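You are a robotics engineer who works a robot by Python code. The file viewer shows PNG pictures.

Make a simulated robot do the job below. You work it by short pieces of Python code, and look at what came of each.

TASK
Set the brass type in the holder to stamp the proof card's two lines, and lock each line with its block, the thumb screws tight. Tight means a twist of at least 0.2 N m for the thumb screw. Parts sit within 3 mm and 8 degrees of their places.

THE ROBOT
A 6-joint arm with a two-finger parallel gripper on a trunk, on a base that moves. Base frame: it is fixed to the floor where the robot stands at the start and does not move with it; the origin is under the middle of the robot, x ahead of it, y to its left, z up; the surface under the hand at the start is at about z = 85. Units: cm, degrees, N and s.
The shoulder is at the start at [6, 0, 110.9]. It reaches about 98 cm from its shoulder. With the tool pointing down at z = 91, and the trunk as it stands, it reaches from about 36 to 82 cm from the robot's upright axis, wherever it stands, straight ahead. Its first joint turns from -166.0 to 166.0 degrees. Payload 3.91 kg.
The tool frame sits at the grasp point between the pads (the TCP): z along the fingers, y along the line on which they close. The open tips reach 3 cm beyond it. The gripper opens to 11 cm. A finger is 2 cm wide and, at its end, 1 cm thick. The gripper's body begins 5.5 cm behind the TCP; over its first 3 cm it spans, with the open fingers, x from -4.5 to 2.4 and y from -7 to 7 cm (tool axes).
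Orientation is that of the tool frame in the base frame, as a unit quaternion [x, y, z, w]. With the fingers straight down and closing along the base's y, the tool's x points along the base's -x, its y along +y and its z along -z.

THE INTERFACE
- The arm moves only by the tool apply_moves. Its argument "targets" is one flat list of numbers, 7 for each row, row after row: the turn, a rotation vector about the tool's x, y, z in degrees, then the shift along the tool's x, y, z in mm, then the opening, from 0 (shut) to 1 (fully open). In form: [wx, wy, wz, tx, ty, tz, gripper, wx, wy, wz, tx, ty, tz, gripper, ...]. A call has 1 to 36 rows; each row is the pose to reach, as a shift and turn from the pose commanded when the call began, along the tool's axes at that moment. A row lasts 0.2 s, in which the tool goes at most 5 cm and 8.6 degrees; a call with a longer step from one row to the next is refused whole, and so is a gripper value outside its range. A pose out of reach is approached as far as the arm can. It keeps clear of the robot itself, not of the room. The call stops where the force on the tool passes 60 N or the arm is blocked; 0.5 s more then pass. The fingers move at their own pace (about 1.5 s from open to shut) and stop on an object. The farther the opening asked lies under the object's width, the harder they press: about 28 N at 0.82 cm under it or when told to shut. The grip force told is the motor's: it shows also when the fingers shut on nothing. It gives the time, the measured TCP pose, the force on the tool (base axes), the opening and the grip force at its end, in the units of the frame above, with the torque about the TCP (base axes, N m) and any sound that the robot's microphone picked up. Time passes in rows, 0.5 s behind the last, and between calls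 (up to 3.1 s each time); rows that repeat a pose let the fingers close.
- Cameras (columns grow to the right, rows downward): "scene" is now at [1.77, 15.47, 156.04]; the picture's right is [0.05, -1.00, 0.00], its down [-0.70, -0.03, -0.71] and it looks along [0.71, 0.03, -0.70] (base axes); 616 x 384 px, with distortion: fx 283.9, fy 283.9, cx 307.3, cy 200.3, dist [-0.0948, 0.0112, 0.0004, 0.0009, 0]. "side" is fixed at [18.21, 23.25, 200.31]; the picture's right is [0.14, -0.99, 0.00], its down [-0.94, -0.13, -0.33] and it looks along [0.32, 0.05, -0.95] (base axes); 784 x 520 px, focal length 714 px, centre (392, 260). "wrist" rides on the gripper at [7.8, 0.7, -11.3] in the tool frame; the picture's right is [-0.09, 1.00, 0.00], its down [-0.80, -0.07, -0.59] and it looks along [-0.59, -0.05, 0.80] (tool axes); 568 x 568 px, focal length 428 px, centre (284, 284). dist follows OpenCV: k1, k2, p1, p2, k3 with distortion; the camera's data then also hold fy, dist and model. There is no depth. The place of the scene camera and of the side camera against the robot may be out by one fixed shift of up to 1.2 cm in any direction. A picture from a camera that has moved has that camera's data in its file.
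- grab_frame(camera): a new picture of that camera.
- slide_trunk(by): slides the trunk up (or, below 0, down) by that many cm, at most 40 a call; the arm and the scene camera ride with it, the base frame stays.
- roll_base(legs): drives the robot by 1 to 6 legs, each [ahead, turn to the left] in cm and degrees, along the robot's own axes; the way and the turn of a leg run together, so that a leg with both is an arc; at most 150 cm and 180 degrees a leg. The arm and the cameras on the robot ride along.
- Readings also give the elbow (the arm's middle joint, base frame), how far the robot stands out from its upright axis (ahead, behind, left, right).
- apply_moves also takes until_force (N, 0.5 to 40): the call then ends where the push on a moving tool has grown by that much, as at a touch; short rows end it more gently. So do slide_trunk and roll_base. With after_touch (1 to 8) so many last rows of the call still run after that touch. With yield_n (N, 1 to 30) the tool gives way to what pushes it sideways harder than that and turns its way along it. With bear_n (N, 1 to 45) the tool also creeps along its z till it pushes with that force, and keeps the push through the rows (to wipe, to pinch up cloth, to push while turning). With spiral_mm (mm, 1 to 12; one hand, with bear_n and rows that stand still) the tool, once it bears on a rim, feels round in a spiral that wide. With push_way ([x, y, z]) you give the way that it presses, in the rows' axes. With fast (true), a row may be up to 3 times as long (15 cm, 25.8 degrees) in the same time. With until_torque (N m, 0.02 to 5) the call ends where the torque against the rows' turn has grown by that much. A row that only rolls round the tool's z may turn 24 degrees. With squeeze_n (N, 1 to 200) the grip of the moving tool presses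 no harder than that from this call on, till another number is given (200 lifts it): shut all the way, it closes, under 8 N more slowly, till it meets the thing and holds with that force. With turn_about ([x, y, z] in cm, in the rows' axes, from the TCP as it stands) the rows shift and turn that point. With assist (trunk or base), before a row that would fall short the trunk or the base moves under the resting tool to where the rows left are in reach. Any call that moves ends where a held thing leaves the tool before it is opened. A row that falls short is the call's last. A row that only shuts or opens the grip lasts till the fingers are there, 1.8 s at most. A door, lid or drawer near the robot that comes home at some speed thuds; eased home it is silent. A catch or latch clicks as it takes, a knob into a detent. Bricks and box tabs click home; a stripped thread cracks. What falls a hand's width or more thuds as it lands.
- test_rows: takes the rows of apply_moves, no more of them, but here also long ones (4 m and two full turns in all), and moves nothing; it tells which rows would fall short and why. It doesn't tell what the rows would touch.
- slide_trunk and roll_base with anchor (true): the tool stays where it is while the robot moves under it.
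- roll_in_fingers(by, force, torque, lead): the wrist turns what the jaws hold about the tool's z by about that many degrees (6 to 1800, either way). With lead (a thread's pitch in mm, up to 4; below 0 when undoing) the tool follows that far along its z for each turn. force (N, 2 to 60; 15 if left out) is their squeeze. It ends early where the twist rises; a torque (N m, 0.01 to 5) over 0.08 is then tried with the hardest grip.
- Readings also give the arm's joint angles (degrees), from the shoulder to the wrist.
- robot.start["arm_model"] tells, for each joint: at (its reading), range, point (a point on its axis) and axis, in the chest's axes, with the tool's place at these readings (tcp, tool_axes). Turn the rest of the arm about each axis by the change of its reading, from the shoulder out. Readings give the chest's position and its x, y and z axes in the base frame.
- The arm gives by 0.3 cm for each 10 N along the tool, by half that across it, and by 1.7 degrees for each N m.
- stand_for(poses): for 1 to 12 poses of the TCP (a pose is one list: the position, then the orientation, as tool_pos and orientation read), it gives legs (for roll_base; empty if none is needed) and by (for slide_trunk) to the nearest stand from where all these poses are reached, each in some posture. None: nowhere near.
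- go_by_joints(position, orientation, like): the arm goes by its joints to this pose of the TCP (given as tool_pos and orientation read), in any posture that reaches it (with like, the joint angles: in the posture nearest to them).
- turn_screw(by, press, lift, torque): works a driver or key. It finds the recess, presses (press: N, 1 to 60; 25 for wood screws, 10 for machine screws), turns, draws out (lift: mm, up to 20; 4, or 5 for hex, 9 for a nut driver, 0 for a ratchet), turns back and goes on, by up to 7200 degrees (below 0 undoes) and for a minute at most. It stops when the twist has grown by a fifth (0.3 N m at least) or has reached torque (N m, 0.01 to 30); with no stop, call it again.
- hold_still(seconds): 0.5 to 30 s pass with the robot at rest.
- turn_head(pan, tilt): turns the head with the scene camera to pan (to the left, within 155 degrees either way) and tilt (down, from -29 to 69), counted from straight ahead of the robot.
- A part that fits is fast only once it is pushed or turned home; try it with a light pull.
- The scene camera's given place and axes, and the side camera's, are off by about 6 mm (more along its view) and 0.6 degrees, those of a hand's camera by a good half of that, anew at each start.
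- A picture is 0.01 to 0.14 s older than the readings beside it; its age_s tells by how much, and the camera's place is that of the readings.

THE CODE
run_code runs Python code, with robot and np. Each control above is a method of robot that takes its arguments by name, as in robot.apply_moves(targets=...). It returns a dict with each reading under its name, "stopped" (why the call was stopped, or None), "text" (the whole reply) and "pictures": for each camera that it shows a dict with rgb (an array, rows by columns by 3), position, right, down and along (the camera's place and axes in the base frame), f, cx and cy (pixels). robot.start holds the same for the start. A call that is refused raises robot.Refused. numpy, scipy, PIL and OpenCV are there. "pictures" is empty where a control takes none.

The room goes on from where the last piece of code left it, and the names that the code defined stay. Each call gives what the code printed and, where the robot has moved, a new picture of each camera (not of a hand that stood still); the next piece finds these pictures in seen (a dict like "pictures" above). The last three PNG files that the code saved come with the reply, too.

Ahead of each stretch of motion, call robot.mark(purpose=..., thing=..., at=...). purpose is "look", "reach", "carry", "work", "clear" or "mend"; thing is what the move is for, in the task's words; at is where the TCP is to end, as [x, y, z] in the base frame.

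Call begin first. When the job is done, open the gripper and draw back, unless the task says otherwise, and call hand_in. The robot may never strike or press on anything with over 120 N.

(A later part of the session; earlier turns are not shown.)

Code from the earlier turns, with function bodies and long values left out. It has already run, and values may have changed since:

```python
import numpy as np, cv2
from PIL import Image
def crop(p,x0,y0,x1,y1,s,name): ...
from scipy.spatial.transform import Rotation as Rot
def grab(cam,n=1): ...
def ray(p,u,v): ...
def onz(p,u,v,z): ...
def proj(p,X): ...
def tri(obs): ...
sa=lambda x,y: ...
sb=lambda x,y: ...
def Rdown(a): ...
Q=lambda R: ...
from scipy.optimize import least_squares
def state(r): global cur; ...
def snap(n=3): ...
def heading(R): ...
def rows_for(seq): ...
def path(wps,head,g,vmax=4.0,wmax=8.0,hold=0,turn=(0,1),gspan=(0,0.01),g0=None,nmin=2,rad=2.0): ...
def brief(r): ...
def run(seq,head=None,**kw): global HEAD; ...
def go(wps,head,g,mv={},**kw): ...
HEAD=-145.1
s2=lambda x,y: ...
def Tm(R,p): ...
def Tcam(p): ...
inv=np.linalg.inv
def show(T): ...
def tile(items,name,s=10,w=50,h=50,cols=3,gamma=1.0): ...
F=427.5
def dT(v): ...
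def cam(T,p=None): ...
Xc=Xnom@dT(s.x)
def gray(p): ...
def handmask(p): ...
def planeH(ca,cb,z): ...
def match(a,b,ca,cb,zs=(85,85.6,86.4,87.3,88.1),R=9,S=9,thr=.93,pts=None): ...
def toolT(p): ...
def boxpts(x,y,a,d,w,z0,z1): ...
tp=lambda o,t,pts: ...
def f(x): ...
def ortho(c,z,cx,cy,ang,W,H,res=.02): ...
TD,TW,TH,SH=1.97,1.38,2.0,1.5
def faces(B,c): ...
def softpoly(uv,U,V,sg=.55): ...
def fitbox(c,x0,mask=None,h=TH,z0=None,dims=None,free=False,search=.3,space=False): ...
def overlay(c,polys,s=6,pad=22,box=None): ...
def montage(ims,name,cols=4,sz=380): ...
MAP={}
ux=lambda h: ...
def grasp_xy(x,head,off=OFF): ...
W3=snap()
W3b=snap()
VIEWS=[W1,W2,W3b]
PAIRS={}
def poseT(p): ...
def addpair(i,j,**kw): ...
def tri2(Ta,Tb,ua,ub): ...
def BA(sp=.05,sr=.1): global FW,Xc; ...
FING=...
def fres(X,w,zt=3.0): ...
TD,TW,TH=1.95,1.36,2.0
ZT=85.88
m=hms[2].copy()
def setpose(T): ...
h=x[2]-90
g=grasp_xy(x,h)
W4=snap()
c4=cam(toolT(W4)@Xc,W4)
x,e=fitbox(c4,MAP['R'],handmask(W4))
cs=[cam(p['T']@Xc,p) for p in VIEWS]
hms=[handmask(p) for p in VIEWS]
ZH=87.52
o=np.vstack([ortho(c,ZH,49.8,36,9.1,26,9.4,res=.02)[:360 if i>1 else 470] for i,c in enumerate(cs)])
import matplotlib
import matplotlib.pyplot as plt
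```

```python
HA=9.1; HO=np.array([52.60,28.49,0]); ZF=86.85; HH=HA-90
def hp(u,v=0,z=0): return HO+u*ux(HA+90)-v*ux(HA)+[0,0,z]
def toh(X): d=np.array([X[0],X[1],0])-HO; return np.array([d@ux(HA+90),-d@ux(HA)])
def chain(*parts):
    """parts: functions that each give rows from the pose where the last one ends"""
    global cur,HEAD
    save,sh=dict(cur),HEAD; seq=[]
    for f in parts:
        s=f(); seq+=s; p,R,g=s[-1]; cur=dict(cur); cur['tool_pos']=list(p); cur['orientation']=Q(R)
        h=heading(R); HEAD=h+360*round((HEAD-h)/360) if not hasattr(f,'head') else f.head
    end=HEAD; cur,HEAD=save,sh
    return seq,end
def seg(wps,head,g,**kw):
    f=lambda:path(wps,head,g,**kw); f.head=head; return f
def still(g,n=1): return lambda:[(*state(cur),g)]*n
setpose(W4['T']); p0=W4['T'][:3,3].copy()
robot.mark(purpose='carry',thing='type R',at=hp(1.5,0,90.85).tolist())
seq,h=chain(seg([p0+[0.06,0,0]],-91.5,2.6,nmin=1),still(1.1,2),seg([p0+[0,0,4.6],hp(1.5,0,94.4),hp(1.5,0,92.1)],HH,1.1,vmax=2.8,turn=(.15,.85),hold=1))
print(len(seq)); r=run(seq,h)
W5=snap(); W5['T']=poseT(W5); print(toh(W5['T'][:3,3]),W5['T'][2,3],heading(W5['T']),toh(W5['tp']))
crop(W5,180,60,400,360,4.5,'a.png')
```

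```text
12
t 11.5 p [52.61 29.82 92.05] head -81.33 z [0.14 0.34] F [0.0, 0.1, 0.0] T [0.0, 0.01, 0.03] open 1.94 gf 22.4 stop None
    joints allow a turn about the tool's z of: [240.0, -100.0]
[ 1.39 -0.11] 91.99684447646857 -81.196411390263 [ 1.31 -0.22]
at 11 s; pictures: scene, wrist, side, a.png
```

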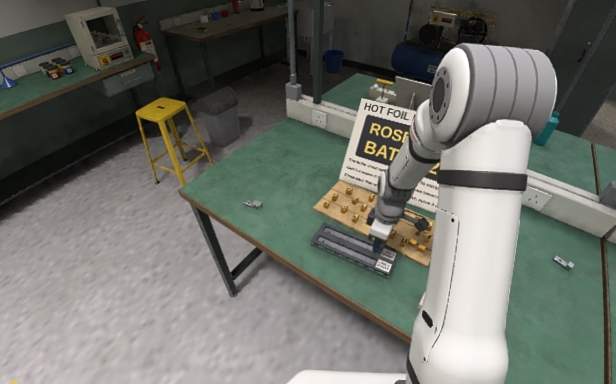

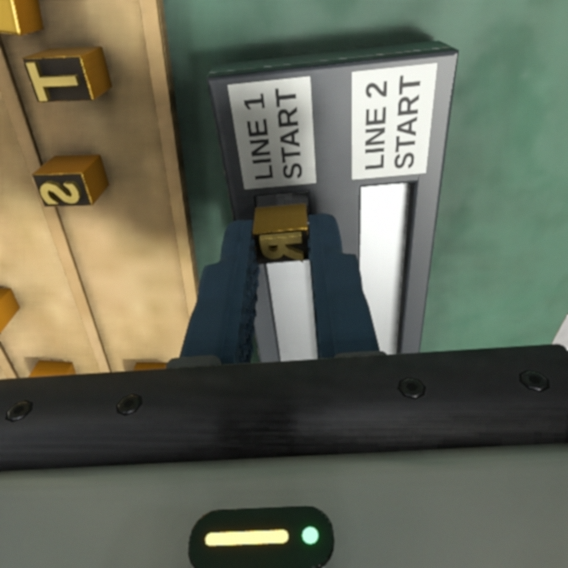

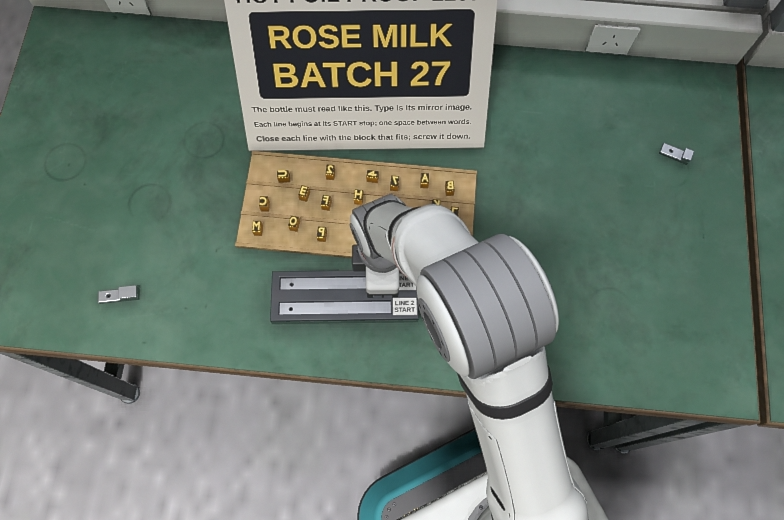

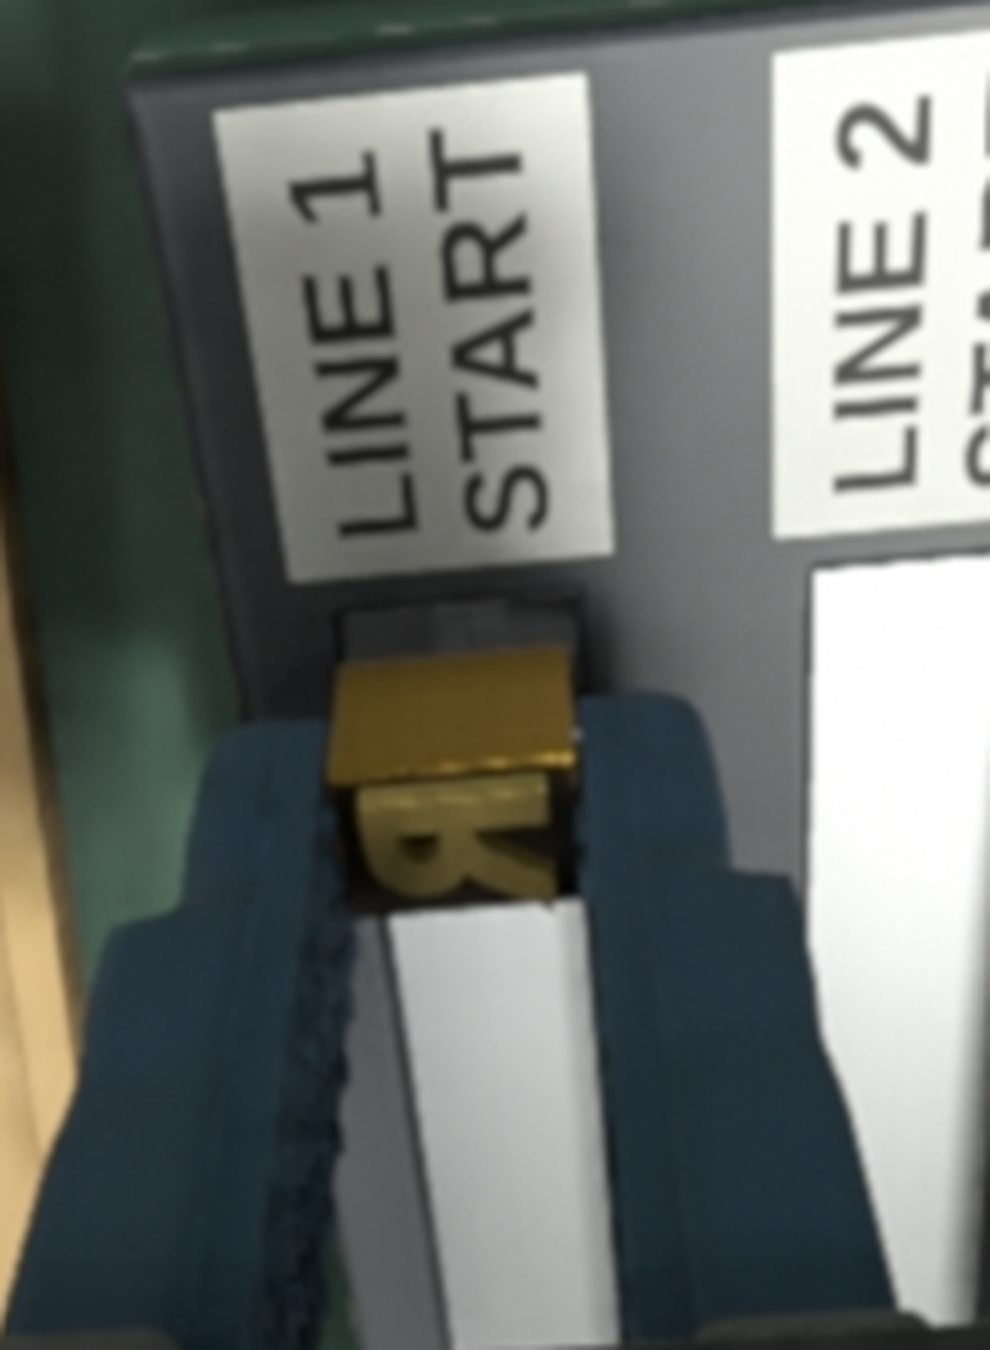

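```python
VIEWS.append(W5); print(addpair(1,4,R=8,zs=(85.3,85.9,87.5,88.1)),addpair(0,4,R=7,zs=(85.3,85.9,87.5,88.1)),addpair(2,4,R=8,zs=(85.3,85.9,87.5,88.1))); BA()
for ij in[(0,1),(1,4),(0,4),(2,4)]:
    if ij in PAIRS:
        X,e=tri2(VIEWS[ij[0]]['T']@Xc,VIEWS[ij[1]]['T']@Xc,*PAIRS[ij]); uu=np.array([toh(x) for x in X]); on=(uu[:,0]<0)&(uu[:,0]>-4.3)&(uu[:,1]>-1.6)&(uu[:,1]<5.8)
        print(ij,np.median(np.abs(e)).round(2),'label z',np.sort(X[on,2]),'other',np.sort(X[~on,2]))
from scipy.ndimage import map_coordinates
def edgepts(c,img,A,B,n,sign,mask=None,S=4,thr=4):
    """edge of img near the 3D segment A-B; sign +1: brighter to the right of A->B in the picture"""
    t=np.linspace(0,1,n)[:,None]; uv=proj(c,A*(1-t)+B*t); e=uv[-1]-uv[0]; e/=np.linalg.norm(e); nr=np.array([-e[1],e[0]]); ss=np.arange(-S,S+.01,.25); out=[]
    for q in uv:
        ends=np.array([q+nr*a+e*b for a in(-S,0,S) for b in(-2,2)])
        if ends.min()<1 or ends.max()>566 or (mask is not None and mask[ends[:,1].astype(int),ends[:,0].astype(int)].any()): continue
        pr=np.mean([map_coordinates(img,[q[1]+nr[1]*ss+e[1]*b,q[0]+nr[0]*ss+e[0]*b],order=1) for b in(-2,-1,0,1,2)],0)
        g=np.convolve(np.gradient(pr)*4,[.1,.2,.4,.2,.1],'same'); g=np.abs(g) if sign==0 else g*sign; i=g.argmax()
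        if i<3 or i>len(g)-4 or g[i]<thr: continue
        w=np.clip(g-.5*g[i],0,None)*(np.abs(ss-ss[i])<2); out.append(q+nr*(w@ss)/w.sum())
    return np.array(out).reshape(-1,2)
cs=[cam(p['T']@Xc,p) for p in VIEWS]; hms=[handmask(p) for p in VIEWS]
for ZZ in(87.52,):
  for i in(1,4):
    g=gray(VIEWS[i]); print('view',i,'cam at',toh(cs[i]['position']))
    for nm,a,b in[('L1 top',(-3.9,-1.42),(-.6,-1.42)),('L1 bot',(-3.9,1.42),(-.6,1.42)),('L2 top',(-3.9,2.78),(-.6,2.78)),('L2 bot',(-3.9,5.62),(-.6,5.62)),('L1 far',(-4.15,-1.2),(-4.15,1.2)),('L1 near',(-.3,-1.2),(-.3,1.2)),('L2 far',(-4.15,3),(-4.15,5.4)),('L2 near',(-.3,3),(-.3,5.4)),('s2 end',(0,3.4),(0,5)),('s2 top',(.5,3.11),(6,3.11)),('s2 bot',(.5,5.2),(6,5.2)),('s1 top',(7,-1.09),(14,-1.09)),('out top',(-4,-2.1),(0,-2.1)),('out bot',(-4,6.3),(6,6.3))]:
        q=edgepts(cs[i],g,hp(*a,ZZ),hp(*b,ZZ),10,0,hms[i])
        if len(q)>2: uu=np.array([toh(onz(cs[i],*p,ZZ)) for p in q]); print(nm,len(q),np.round(uu[0],3).tolist(),np.round(uu[-1],3).tolist())
Image.fromarray(ortho(cs[4],87.52,*hp(0,2.1)[:2],HA,14,10,res=.01)).save('a.png')
```

```text
37 8 6
X [  8.46   0.9  -11.38 -27.4  -30.38  91.75] 0.9709478849807421 fing [-0.2   0.09  0.07  0.09  0.02  0.3  -0.16 -0.12  0.12 -0.06  0.11 -0.3 ]
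[[-0.01  0.02  0.   -0.05 -0.    0.04]
 [-0.04 -0.    0.   -0.01 -0.02  0.05]
 [ 0.06  0.02  0.02 -0.04  0.07 -0.  ]
 [-0.07 -0.04 -0.03  0.07 -0.07 -0.07]
 [ 0.07  0.02 -0.   -0.    0.02 -0.01]]
(0, 1) 0.18 label z [87.52 87.53 87.53] other [82.71 85.42 85.76 85.86 85.94 85.97 86.08 86.21 86.59 86.6  86.74 86.8  86.99 87.13 87.17 87.38 87.52 87.54 87.73 87.96]
(1, 4) 0.05 label z [87.56 87.57 87.57 87.58 87.58 87.59 87.59 87.6  87.6  87.61 87.61 87.61 87.61 87.62 87.62 87.62 87.62 87.62 87.63 87.63 87.64 87.64 87.64 87.65
 87.65 87.65 87.66 87.67 87.73] other [85.61 85.7  87.53 87.65 87.68 88.04 88.05 88.05]
(0, 4) 0.12 label z [87.5  87.51 87.51] other [84.15 85.38 85.72 87.21 87.44]
(2, 4) 0.17 label z [] other [88.04 88.08 88.08 88.09 88.09 88.09]
view 1 cam at [-6.95 -4.1 ]
L1 top 10 [-3.902, -1.438] [-0.604, -1.456]
L1 bot 10 [-3.903, 1.404] [-0.602, 1.407]
L2 top 10 [-3.901, 2.774] [-0.601, 2.774]
L2 bot 9 [-3.533, 5.62] [-0.599, 5.624]
L1 far 10 [-4.128, -1.197] [-4.125, 1.205]
L1 near 10 [-0.277, -1.197] [-0.275, 1.204]
L2 near 10 [-0.271, 3.006] [-0.262, 5.41]
s2 end 10 [0.067, 3.414] [-0.011, 4.997]
s2 top 10 [0.498, 3.102] [5.998, 3.099]
s2 bot 5 [0.454, 5.014] [5.951, 5.005]
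s1 top 10 [6.997, -1.12] [13.996, -1.145]
out top 10 [-3.993, -2.027] [0.006, -2.033]
out bot 9 [-2.921, 6.18] [5.959, 6.154]
view 4 cam at [-7.19  0.87]
L1 top 10 [-3.897, -1.47] [-0.596, -1.481]
L1 bot 10 [-3.902, 1.38] [-0.602, 1.379]
L2 top 10 [-3.901, 2.771] [-0.602, 2.759]
L2 bot 10 [-3.902, 5.612] [-0.602, 5.611]
L1 far 10 [-4.12, -1.202] [-4.112, 1.202]
L1 near 10 [-0.251, -1.203] [-0.253, 1.201]
L2 far 10 [-4.108, 3.005] [-4.099, 5.411]
L2 near 10 [-0.25, 3.004] [-0.25, 5.409]
s2 end 10 [0.071, 3.407] [0.011, 5.002]
s2 top 3 [0.5, 3.107] [1.722, 3.107]
s1 top 3 [6.995, -1.046] [8.551, -1.049]
out top 10 [-4.004, -2.046] [0.002, -2.12]
out bot 8 [-4.018, 6.215] [5.99, 6.263]
at 11 s; pictures: a.png
```

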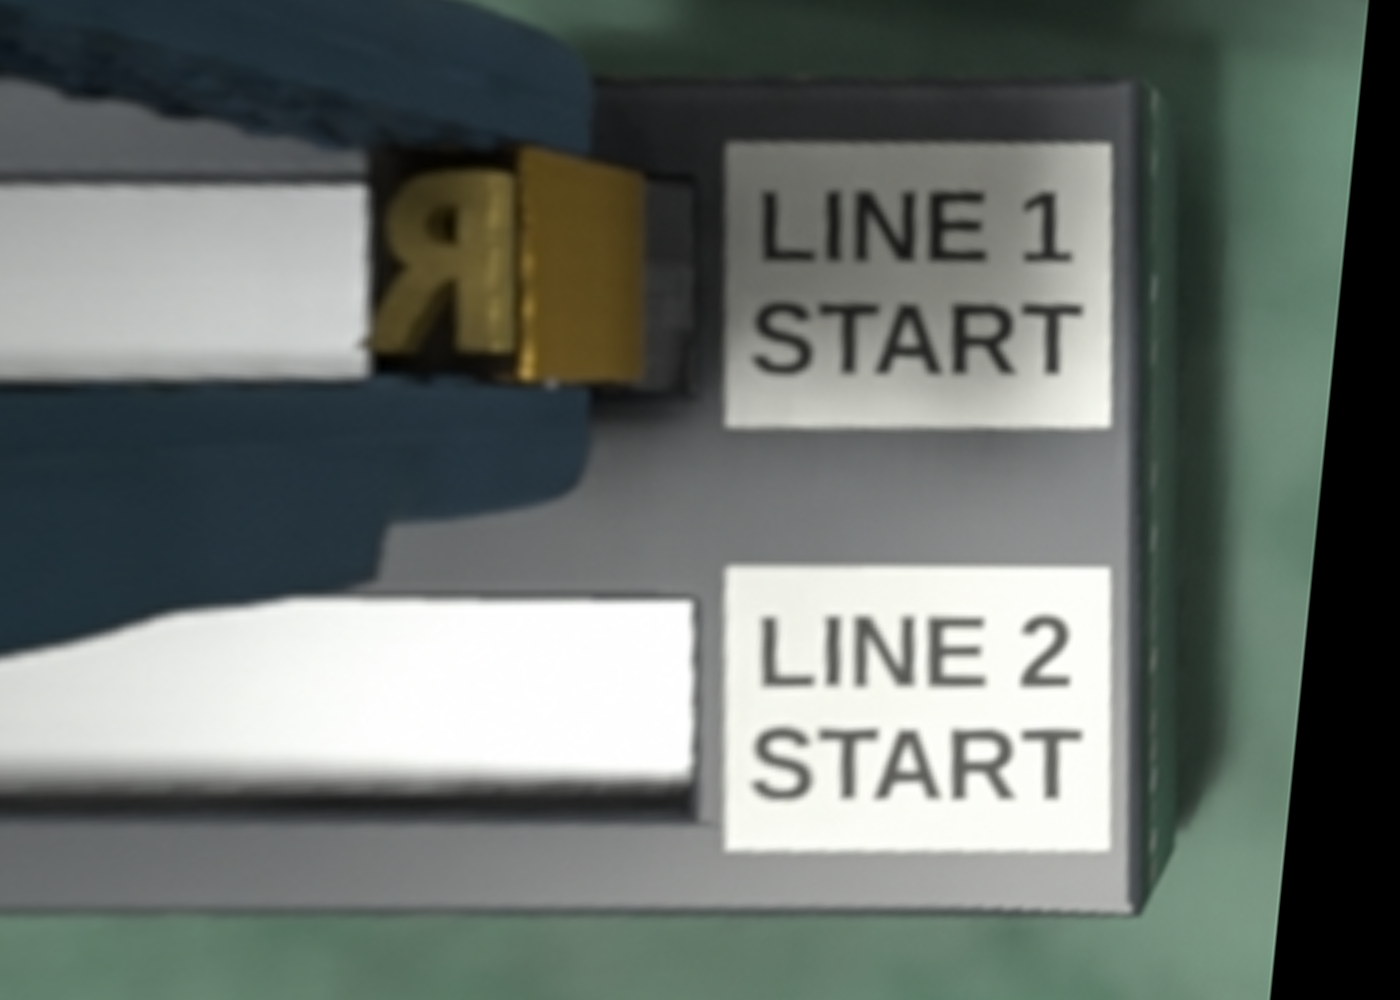

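```python
ZH=87.62; HO=hp(0,-.03); ZF=86.92; SW=1.09
T0=Tm(Rdown(-90),[0,0,0])
def brass(p):
    a=p['f32']; return (100*np.clip(1-(a[...,2]+3)/(a[...,0]+3),0,.8)).astype(np.float32)
def inhand(p,zb=3.94,d=2.0,w=1.4,x0=.45,h=2.0):
    c=cam(Xc,p); img=brass(p); P=lambda x,y,z:np.array([x,y,z]); xf=x0+w/2
    q=edgepts(c,img,P(xf,-.7*d/2,zb),P(xf,.7*d/2,zb),8,1,S=8,thr=3); X=np.array([onz(c,*a,zb) for a in q]); xf=np.median(X[:,0]); yaw=np.degrees(np.polyfit(X[:,1],X[:,0],1)[0])
    ys=[]
    for sg in(-1,1):
        q=edgepts(c,img,P(xf,sg*d/2,zb-.3),P(xf,sg*d/2,zb-h+.5),5,sg,S=5,thr=3)
        ys.append(np.median([(lambda r:c['position'][1]+r[1]*(xf-c['position'][0])/r[0])(ray(c,*a)) for a in q]))
    return xf-w/2,np.mean(ys),ys[1]-ys[0],yaw
print('in hand',inhand(W5))
BOXES=[]   # things standing in the holder: (u0,u1,v,ztop)
def occl(c,p):
    m=handmask(p).copy()
    if p['open']<3:
        cv2.fillConvexPoly(m,cv2.convexHull(proj(cam(Xc),np.array([[x,y,z] for x in(-1,1.4) for y in(-1.1,1.1) for z in(1.6,4.1)])).astype(np.int32)),1)
    for u0,u1,v,zt in BOXES:
        pts=np.array([hp(u,v+a,z) for u in(u0,u1) for a in(-1.1,1.1) for z in(ZH,zt)])
        if ((pts-c['position'])@c['along']).min()>1: cv2.fillConvexPoly(m,cv2.convexHull(proj(c,pts).astype(np.int32)),1)
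    return m
def hedges(c):
    cu,cv_=toh(c['position']); E=[]
    for v in(0,4.2):
        E+=[('g',(-3.9,v-1.42),(-.6,v-1.42),8,+1,1),('g',(-3.9,v+1.42),(-.6,v+1.42),8,-1,1),('g',(-4.13,v-1.2),(-4.13,v+1.2),6,-1,1),('g',(-.3,v-1.2),(-.3,v+1.2),6,+1,1)]
        E+=[('g',(.4,v-SW),(17.6,v-SW),36,+1 if cv_<v-SW+.3 else -1,.7),('g',(.4,v+SW),(17.6,v+SW),36,-1 if cv_>v+SW-.3 else +1,.7)]
        E+=[('g',(18.2,v-.8),(18.2,v+.8),4,-1,.4)]
    E+=[('c',(-4,OUT[0]),(19,OUT[0]),40,-1,.6),('c',(-4,OUT[1]),(19,OUT[1]),40,+1,.6)]
    return E
OUT=[-2.05,6.25]
def loc(p,T=None,vis=None,verbose=False):
    T=poseT(p) if T is None else T; g=gray(p); a=p['f32']; ch=(300*(a[...,1]-a[...,0])/(a[...,1]+a[...,0]+10)).astype(np.float32)
    def mk(x):
        U=T.copy(); U[:3,3]+=x[0]*ux(HA+90)-x[1]*ux(HA)+[0,0,x[2]]; U[:3,:3]=Rot.from_rotvec([0,0,np.radians(x[3])]).as_matrix()@T[:3,:3]; return U
    x=np.zeros(4)
    for S in(5,3):
        c=cam(mk(x)@Xc,p); m=occl(c,p); obs=[]
        for kind,A,B,n,sg,wt in hedges(c):
            q=edgepts(c,g if kind=='g' else ch,hp(*A,ZH),hp(*B,ZH),n,sg,m,S=S,thr=4 if kind=='g' else 3)
            if len(q): obs.append((q,1 if A[1]==B[1] else 0,A,wt,kind))
        def parts(x):
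            c=cam(mk(x)@Xc); Rm=np.stack([c['right'],c['down'],c['along']]); o=[]
            for q,ax,A,wt,kind in obs:
                d=np.c_[(q-284)/F,np.ones(len(q))]@Rm; X=c['position']+d*((ZH-c['position'][2])/d[:,2:3])-HO
                o.append((X@ux(HA+90) if ax==0 else -X@ux(HA))-A[ax])
            return o
        x=least_squares(lambda x:np.r_[np.concatenate([r*o[3]/.03/max(1,len(r)/6)**.5 for r,o in zip(parts(x),obs)]),x/[.1,.1,.06,.2]],x,loss='soft_l1').x
    if verbose:
        print('loc',x,' | '.join('%s%s n%d %.2f'%('uv'[o[1]],round(o[2][o[1]],2),len(r),np.median(r)) for r,o in zip(parts(x),obs)))
    if vis:
        im=cv2.resize(p['rgb'][:380],None,fx=2.5,fy=2.5,interpolation=cv2.INTER_CUBIC)
        for o in obs:
            for q in o[0]: cv2.circle(im,tuple(((q+.5)*2.5).astype(int)),2,(255,0,255),-1)
        Image.fromarray(im).save(vis)
    return mk(x)
T=loc(W5,vis='a.png',verbose=True); print(toh(T[:3,3]),T[2,3],heading(T),'BA',toh(W5['T'][:3,3]),W5['T'][2,3])
ix,iy,_,_=inhand(W5)
assert abs(iy)<.1 and abs(ix-.45)<.15 and np.abs(T[:3,3]-W5['T'][:3,3]).max()<.08
setpose(T)
Rh=Rdown(HH); tg=hp(1.05,0)-Rh@[ix,iy,0]
seq=[(tg+[0,0,z],Rh,1.1) for z in[91.85,91.55,91.3,91.12,91.02,90.94,90.86,90.78,90.70,90.62,90.54]]
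r=run(seq,HH,until_force=2.5)
W6=snap(); T=loc(W6,vis='b.png',verbose=True); print(toh(T[:3,3]),T[2,3],heading(T),inhand(W6))
```

```text
in hand (np.float64(0.3443279663832526), np.float64(0.003779901046903844), np.float64(2.0709246632980927), np.float64(-0.37746479677172884))
loc [-0.    0.04  0.26 -0.57] v-1.09 n9 0.02 | v3.11 n5 -0.04
[ 1.39 -0.03] 92.25366047581086 -81.76169222538489 BA [ 1.32 -0.06] 91.99704269680177
Traceback (most recent call last):
  File "code21", line 60, in <module>
    assert abs(iy)<.1 and abs(ix-.45)<.15 and np.abs(T[:3,3]-W5['T'][:3,3]).max()<.08
           ^^^^^^^^^^^^^^^^^^^^^^^^^^^^^^^^^^^^^^^^^^^^^^^^^^^^^^^^^^^^^^^^^^^^^^^^^^
AssertionError
at 11 s; pictures: a.png
```

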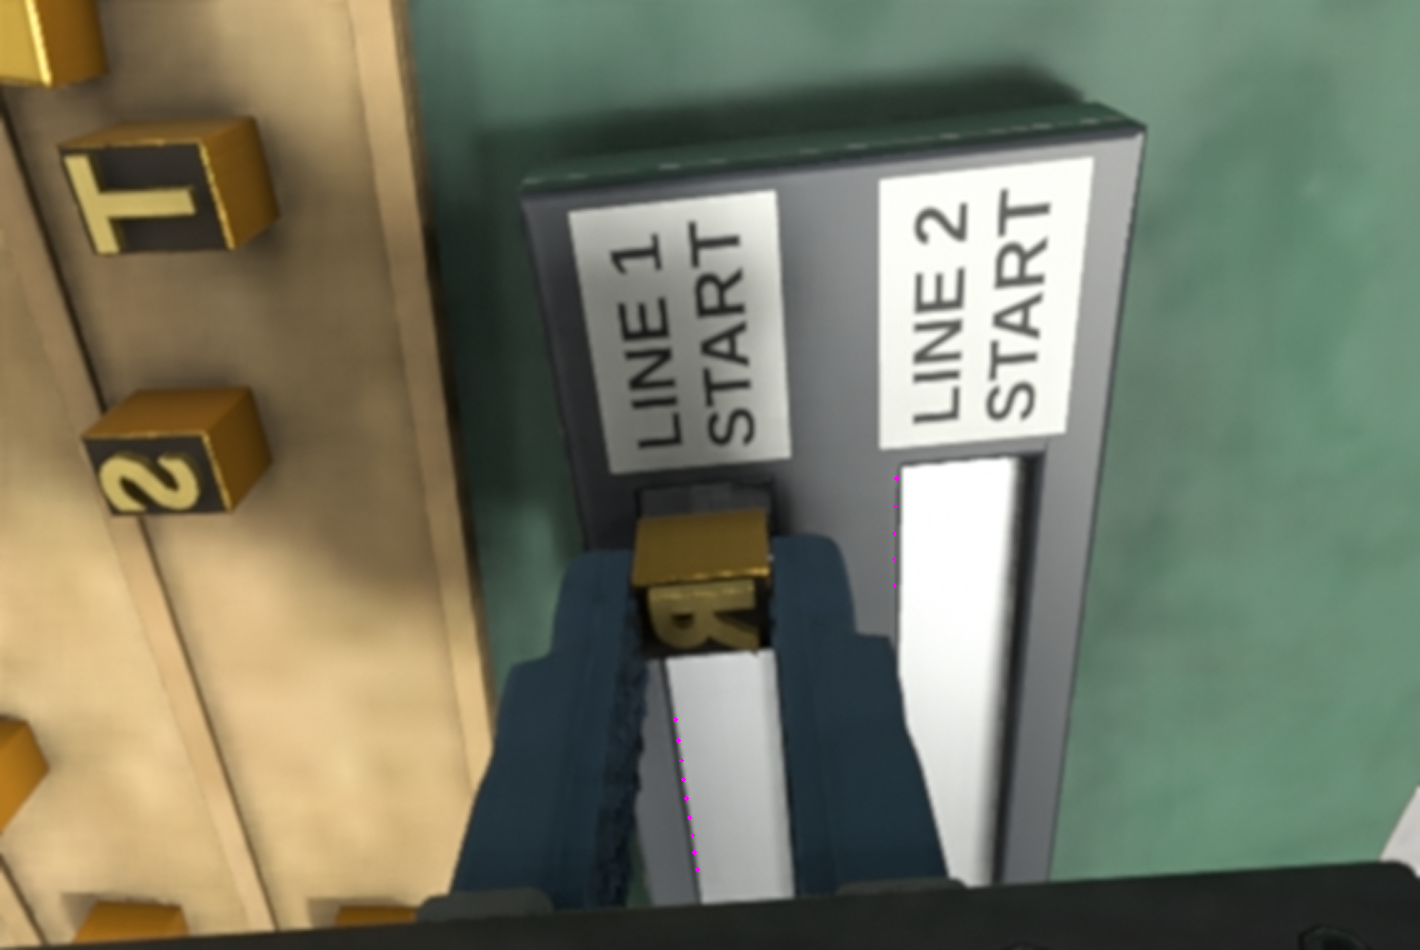

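```python
_h=hedges
def hedges(c): return [(k,A,B,n,-sg,w) for k,A,B,n,sg,w in _h(c)]
T=loc(W5,vis='a.png',verbose=True); print(toh(T[:3,3]),T[2,3],heading(T),'BA',toh(W5['T'][:3,3]),W5['T'][2,3])
ix,iy,_,_=inhand(W5)
assert abs(iy)<.1 and abs(ix-.45)<.15 and np.abs(T[:3,3]-W5['T'][:3,3]).max()<.08
setpose(T)
Rh=Rdown(HH); tg=hp(1.05,0)-Rh@[ix,iy,0]
seq=[(tg+[0,0,z],Rh,1.1) for z in[91.85,91.55,91.3,91.12,91.02,90.94,90.86,90.78,90.70,90.62,90.54]]
r=run(seq,HH,until_force=2.5)
W6=snap(); T=loc(W6,vis='b.png',verbose=True); print(toh(T[:3,3]),T[2,3],heading(T),inhand(W6))
```

```text
loc [-0.06  0.04 -0.04  0.12] v-1.42 n8 0.01 | v1.42 n8 -0.00 | u-4.13 n6 0.00 | u-0.3 n6 -0.00 | v-1.09 n9 -0.02 | v2.78 n8 0.01 | v5.62 n8 -0.01 | u-4.13 n6 0.00 | u-0.3 n6 -0.00 | v3.11 n4 0.03 | v5.29 n16 0.04 | v-2.05 n9 -0.03 | v6.25 n23 -0.02
[ 1.33 -0.04] 91.95477892155593 -81.0803932178065 BA [ 1.32 -0.06] 91.99704269680177
t 12.8 p [52.5  30.15 91.6 ] head -80.76 z [ 0.11 -0.4 ] F [0.0, -0.3, -0.9] T [-0.02, 0.02, 0.02] open 1.94 gf 22.5 stop stopped in row 4: the force on the tool changed by as much as was asked; the commanded pose now lies on the row's line, as far along as the tool got
    joints allow a turn about the tool's z of: [230.0, -100.0]
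    stopped in row 4: the force on the tool changed by as much as was asked; the commanded pose now lies on the row's line, as far along as the tool got
loc [ 0.06  0.04 -0.13  0.08] v-1.42 n8 0.01 | v1.42 n8 -0.01 | u-4.13 n6 0.00 | u-0.3 n6 0.00 | v-1.09 n8 -0.03 | v2.78 n8 0.01 | v5.62 n8 -0.01 | u-4.13 n6 0.00 | u-0.3 n6 -0.00 | v3.11 n4 0.02 | v5.29 n16 0.04 | v-2.05 n9 -0.03 | v6.25 n22 -0.02
[ 1.54 -0.07] 91.51684866435754 -80.60024811380022 (np.float64(0.3481497964504643), np.float64(0.004633342935344786), np.float64(2.071373738587428), np.float64(-0.033038305126091176))
at 13 s; pictures: scene, wrist, side, a.png, b.png
```

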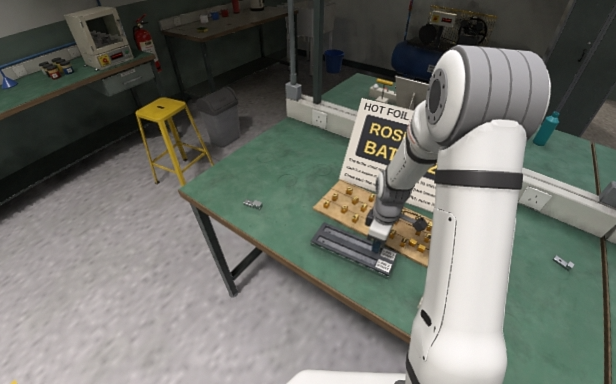

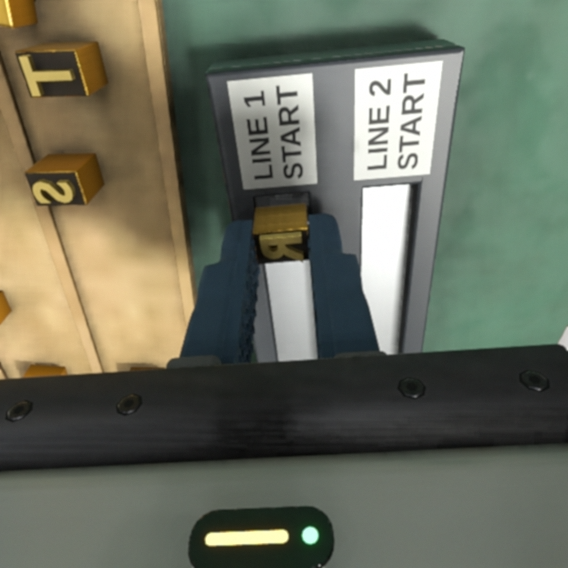

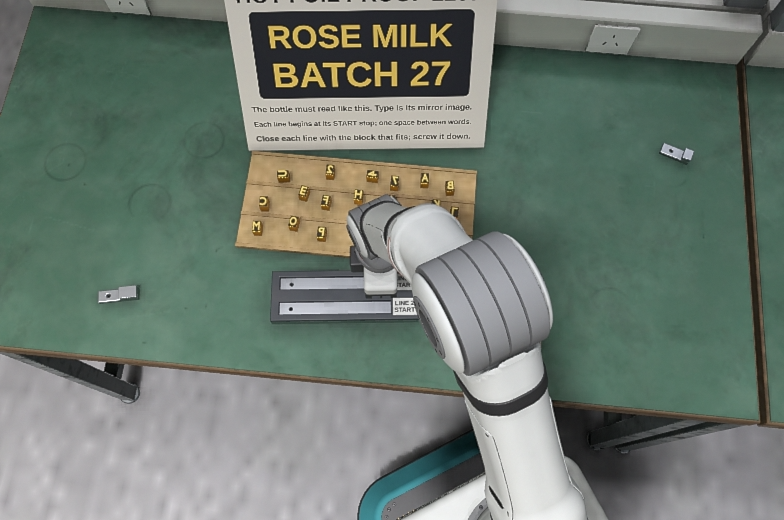

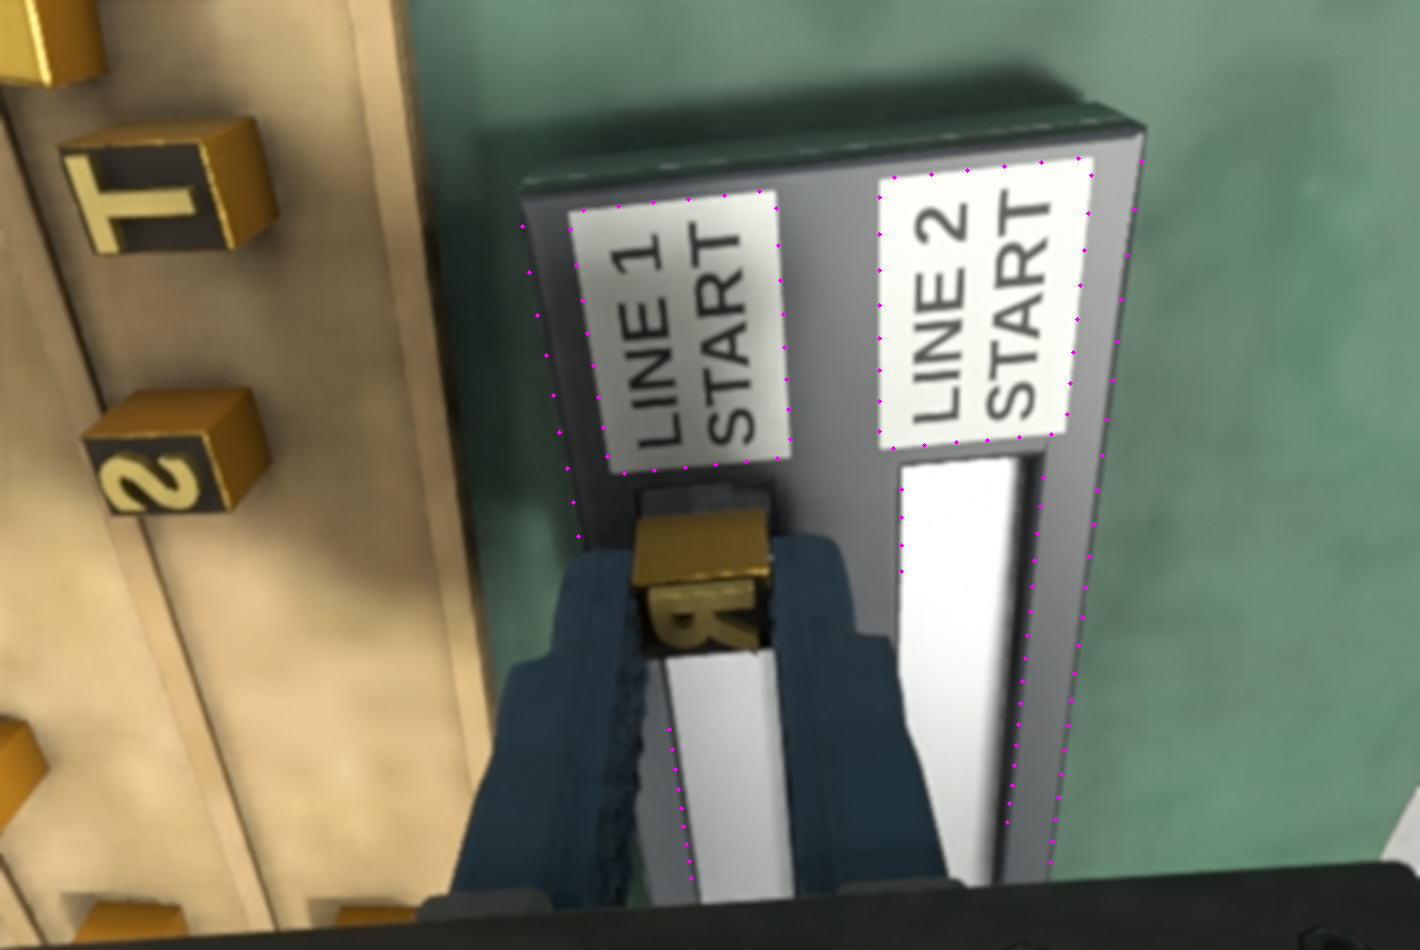

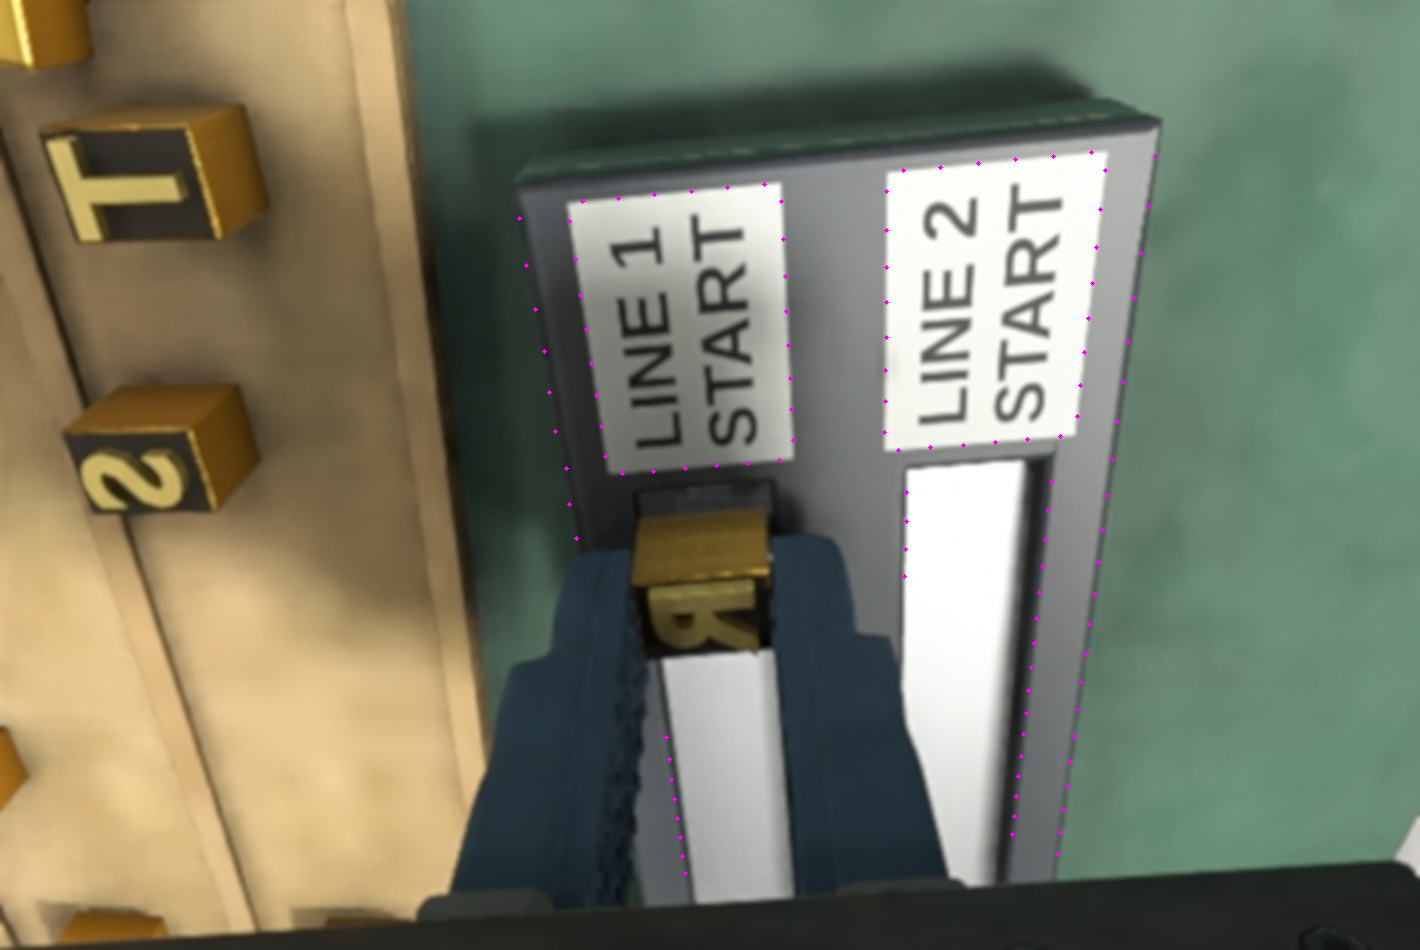

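```python
W6b=snap(8); T=loc(W6b,verbose=True); print(toh(T[:3,3]),T[2,3],heading(T),inhand(W6b))
for p in(W3,W3b,W4,W5,W6,W6b):
    A=toolT(p); print(A[:3,3],A[:2,2]*57.3,round(heading(A),2),'|',p['tp'],p['tR'][:2,2]*57.3,round(heading(p['tR']),2))
print(cur['text'])
a=W6b['f32'][180:270,235:330]; a=(255*(a/140).clip(0,1)**.8).astype(np.uint8)
Image.fromarray(a).resize((95*14,90*14),Image.BICUBIC).save('a.png')
```

```text
loc [ 0.06  0.04 -0.13  0.09] v-1.42 n8 0.01 | v1.42 n8 -0.01 | u-4.13 n6 -0.00 | u-0.3 n6 0.00 | v-1.09 n8 -0.03 | v2.78 n8 0.01 | v5.62 n8 -0.01 | u-4.13 n6 0.00 | u-0.3 n6 -0.00 | v3.11 n4 0.02 | v5.29 n16 0.04 | v-2.05 n9 -0.03 | v6.25 n22 -0.02
[ 1.54 -0.07] 91.51694073720957 -80.59979463337226 (np.float64(0.34792090935428566), np.float64(0.008970241775006937), np.float64(2.079968325933142), np.float64(0.22340754322841028))
[60.95 35.75 92.79] [ 0.07 -0.26] -88.48 | [60.83 35.76 92.81] [ 0.08 -0.24] -88.54
[60.95 35.75 92.79] [ 0.07 -0.26] -88.48 | [60.83 35.76 92.81] [ 0.08 -0.24] -88.54
[59.46 39.02 89.82] [-0.13 -0.  ] -86.01 | [59.44 39.09 89.92] [-0.08 -0.08] -85.95
[52.48 29.88 92.  ] [0.03 0.34] -81.2 | [52.61 29.82 92.05] [0.14 0.34] -81.33
[52.5  29.97 91.64] [-0.11 -0.29] -80.68 | [52.5  30.15 91.6 ] [ 0.11 -0.4 ] -80.76
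[52.5  29.97 91.64] [-0.11 -0.29] -80.68 | [52.5  30.15 91.6 ] [ 0.11 -0.4 ] -80.76
time: 12.8
tool_pos: [52.5, 30.15, 91.6]
orientation: [0.762, -0.648, 0.003, 0.002]
force: [0.0, -0.3, -0.9]
ft_torque: [-0.02, 0.02, 0.02]
opening: 1.94
grip_force: 22.5
joint angles: [1.0, 31.7, 0.0, 120.0, -0.6, 28.5, -64.9]
elbow: [35.17, 18.71, 142.84]
joints allow a turn about the tool's z of: [230.0, -100.0]
trunk travel left (down, up): [-53.4, 7.6]
robot x, y, heading: [10.34, 1.97, 34.9]
stands out: [57.2, 26.0, 26.3, 26.3]
chest position: [10.23, 1.53, 110.83]
chest axes: [[0.8199, 0.5725, -0.0004], [-0.5725, 0.8199, 0.0], [0.0003, 0.0002, 1.0]]
head pan, tilt: [2.8, 44.8]
stopped in row 4: the force on the tool changed by as much as was asked; the commanded pose now lies on the row's line, as far along as the tool got
at 13 s; pictures: a.png
```

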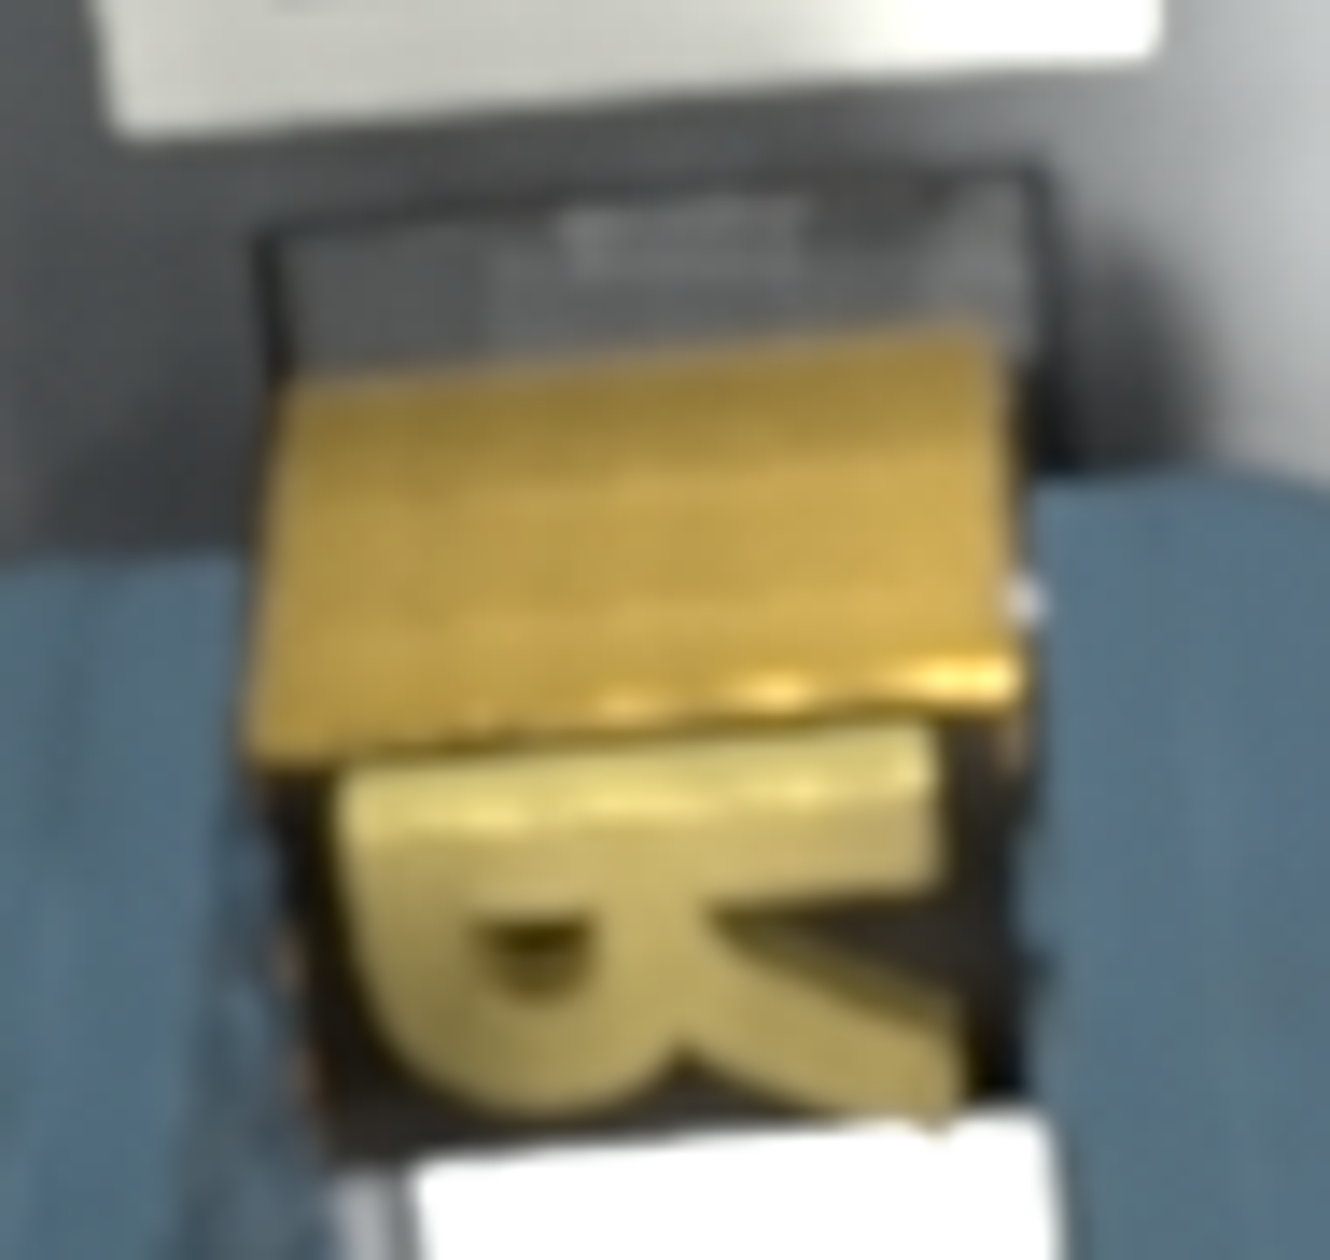

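```python
def rel(steps,g):
    """rows from steps (du,dv,dz) in the holder's axes, no turn"""
    p0,R0=state(cur); return [(p0+a*ux(HA+90)-b*ux(HA)+[0,0,c],R0,g) for a,b,c in steps]
r=run(rel([(0,.09,.03)]+[(0,.09,-z) for z in(.1,.25,.4,.5,.6,.68,.76,.84,.92,1.0)],1.1),HH,until_force=2.5)
W7=snap(); T=loc(W7,verbose=True); print(toh(T[:3,3]),T[2,3],heading(T),T[:2,2]*57.3,inhand(W7))
a=W7['f32'][180:270,235:330]; a=(255*(a/140).clip(0,1)**.8).astype(np.uint8)
Image.fromarray(a).resize((95*8,90*8),Image.BICUBIC).save('a.png')
```

```text
t 14.2 p [52.35 30.07 91.37] head -80.76 z [ 0.11 -0.4 ] F [-0.4, -0.2, -0.5] T [0.01, 0.0, -0.03] open 1.94 gf 22.6 stop stopped in row 5: the force on the tool changed by as much as was asked; the commanded pose now lies on the row's line, as far along as the tool got
    joints allow a turn about the tool's z of: [230.0, -100.0]
    stopped in row 5: the force on the tool changed by as much as was asked; the commanded pose now lies on the row's line, as far along as the tool got
loc [ 0.07 -0.07 -0.15  0.07] v-1.42 n8 0.01 | v1.42 n8 -0.00 | u-4.13 n6 0.00 | u-0.3 n6 -0.00 | v-1.09 n8 -0.02 | v2.78 n8 0.01 | v5.62 n8 -0.01 | u-4.13 n6 0.00 | u-0.3 n6 -0.00 | v3.11 n4 0.02 | v5.29 n16 0.04 | v-2.05 n8 -0.03 | v6.25 n21 -0.02
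[1.58 0.03] 91.23861176851021 -80.58335635593653 [-0.11 -0.33] (np.float64(0.3398649571953556), np.float64(-0.005706810043545785), np.float64(2.0929586789269856), np.float64(-0.1298626264879512))
at 14 s; pictures: scene, wrist, side, a.png
```

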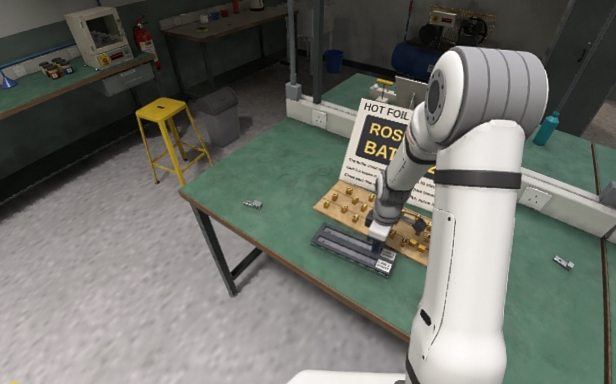

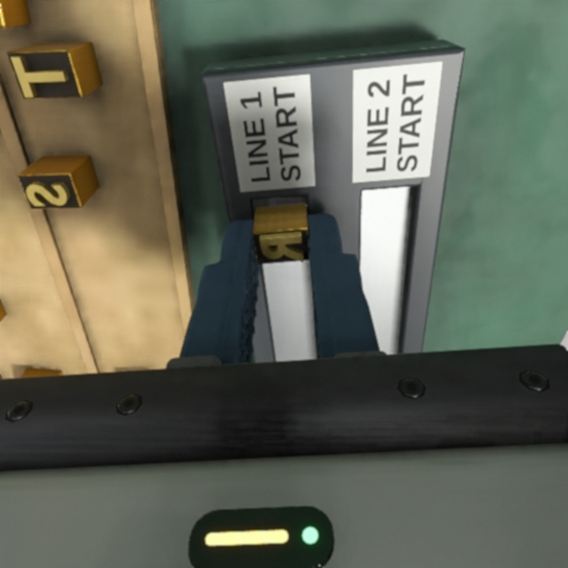

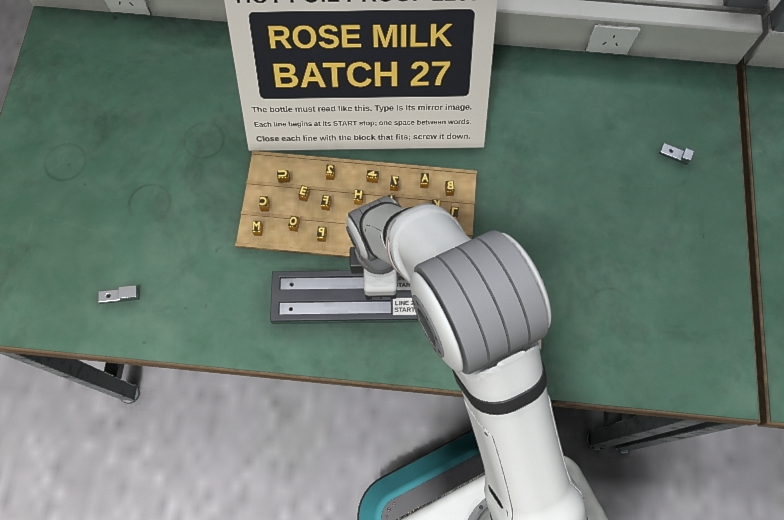

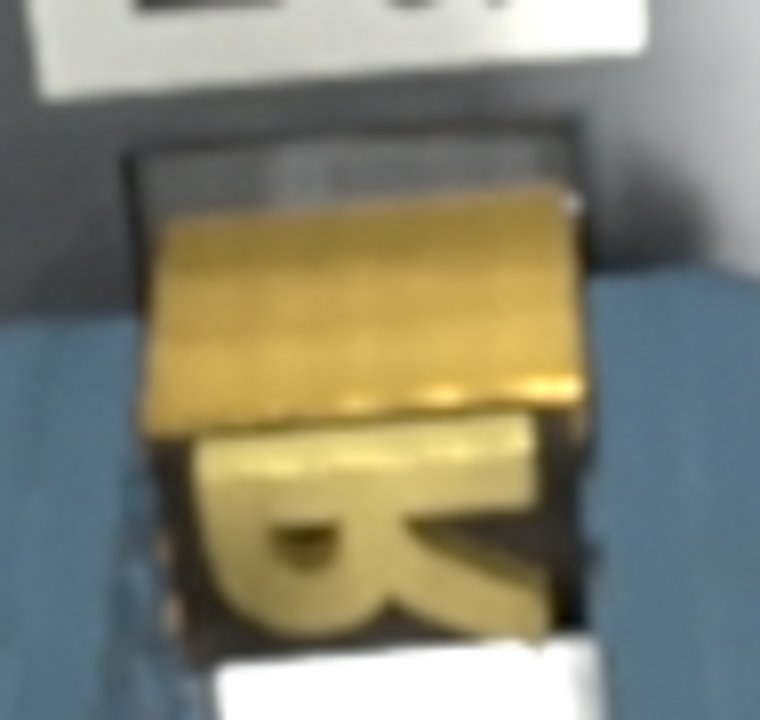

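```python
r=run(rel([(0,-.02,-.1)]+[(0,-.02,-.2)]*4,1.1),HH)
W8=snap(); T=loc(W8,verbose=True); print(toh(T[:3,3]),T[2,3],heading(T),T[:2,2]*57.3,inhand(W8))
print(r['text'])
a=W8['f32'][180:270,235:330]; a=(255*(a/140).clip(0,1)**.8).astype(np.uint8)
Image.fromarray(a).resize((95*8,90*8),Image.BICUBIC).save('a.png')
```

```text
t 15.3 p [52.31 30.17 91.23] head -80.67 z [ 0.01 -0.16] F [1.8, 0.0, -0.5] T [0.06, -0.08, 0.02] open 1.94 gf 22.7 stop None
    mean force: [1.26, 0.33, -0.05]
    joints allow a turn about the tool's z of: [230.0, -100.0]
loc [ 0.05  0.02 -0.04  0.08] v-1.42 n8 0.01 | v1.42 n8 -0.00 | u-4.13 n6 0.00 | u-0.3 n6 0.00 | v-1.09 n7 -0.02 | v2.78 n8 0.01 | v5.62 n8 -0.01 | u-4.13 n6 0.00 | u-0.3 n6 -0.01 | v3.11 n4 0.02 | v5.29 n16 0.04 | v-2.05 n8 -0.03 | v6.25 n21 -0.02
[1.57 0.03] 91.04175102257999 -80.62612451510114 [ 0.01 -0.44] (np.float64(0.3313166863783923), np.float64(-0.016856016842951238), np.float64(2.0755329884251914), np.float64(-1.2312649838080796))
time: 15.3
tool_pos: [52.31, 30.17, 91.23]
orientation: [0.762, -0.647, 0.001, 0.001]
force: [1.8, 0.0, -0.5]
mean force: [1.26, 0.33, -0.05]
ft_torque: [0.06, -0.08, 0.02]
opening: 1.94
grip_force: 22.7
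joint angles: [0.9, 32.1, 0.0, 120.3, -0.6, 27.7, -64.7]
elbow: [35.25, 18.76, 142.73]
joints allow a turn about the tool's z of: [230.0, -100.0]
trunk travel left (down, up): [-53.4, 7.6]
robot x, y, heading: [10.34, 1.97, 34.9]
stands out: [57.0, 26.0, 26.3, 26.3]
chest position: [10.23, 1.53, 110.83]
chest axes: [[0.8199, 0.5724, -0.0003], [-0.5724, 0.8199, 0.0], [0.0003, 0.0002, 1.0]]
head pan, tilt: [2.8, 44.8]
at 15 s; pictures: scene, wrist, side, a.png
```

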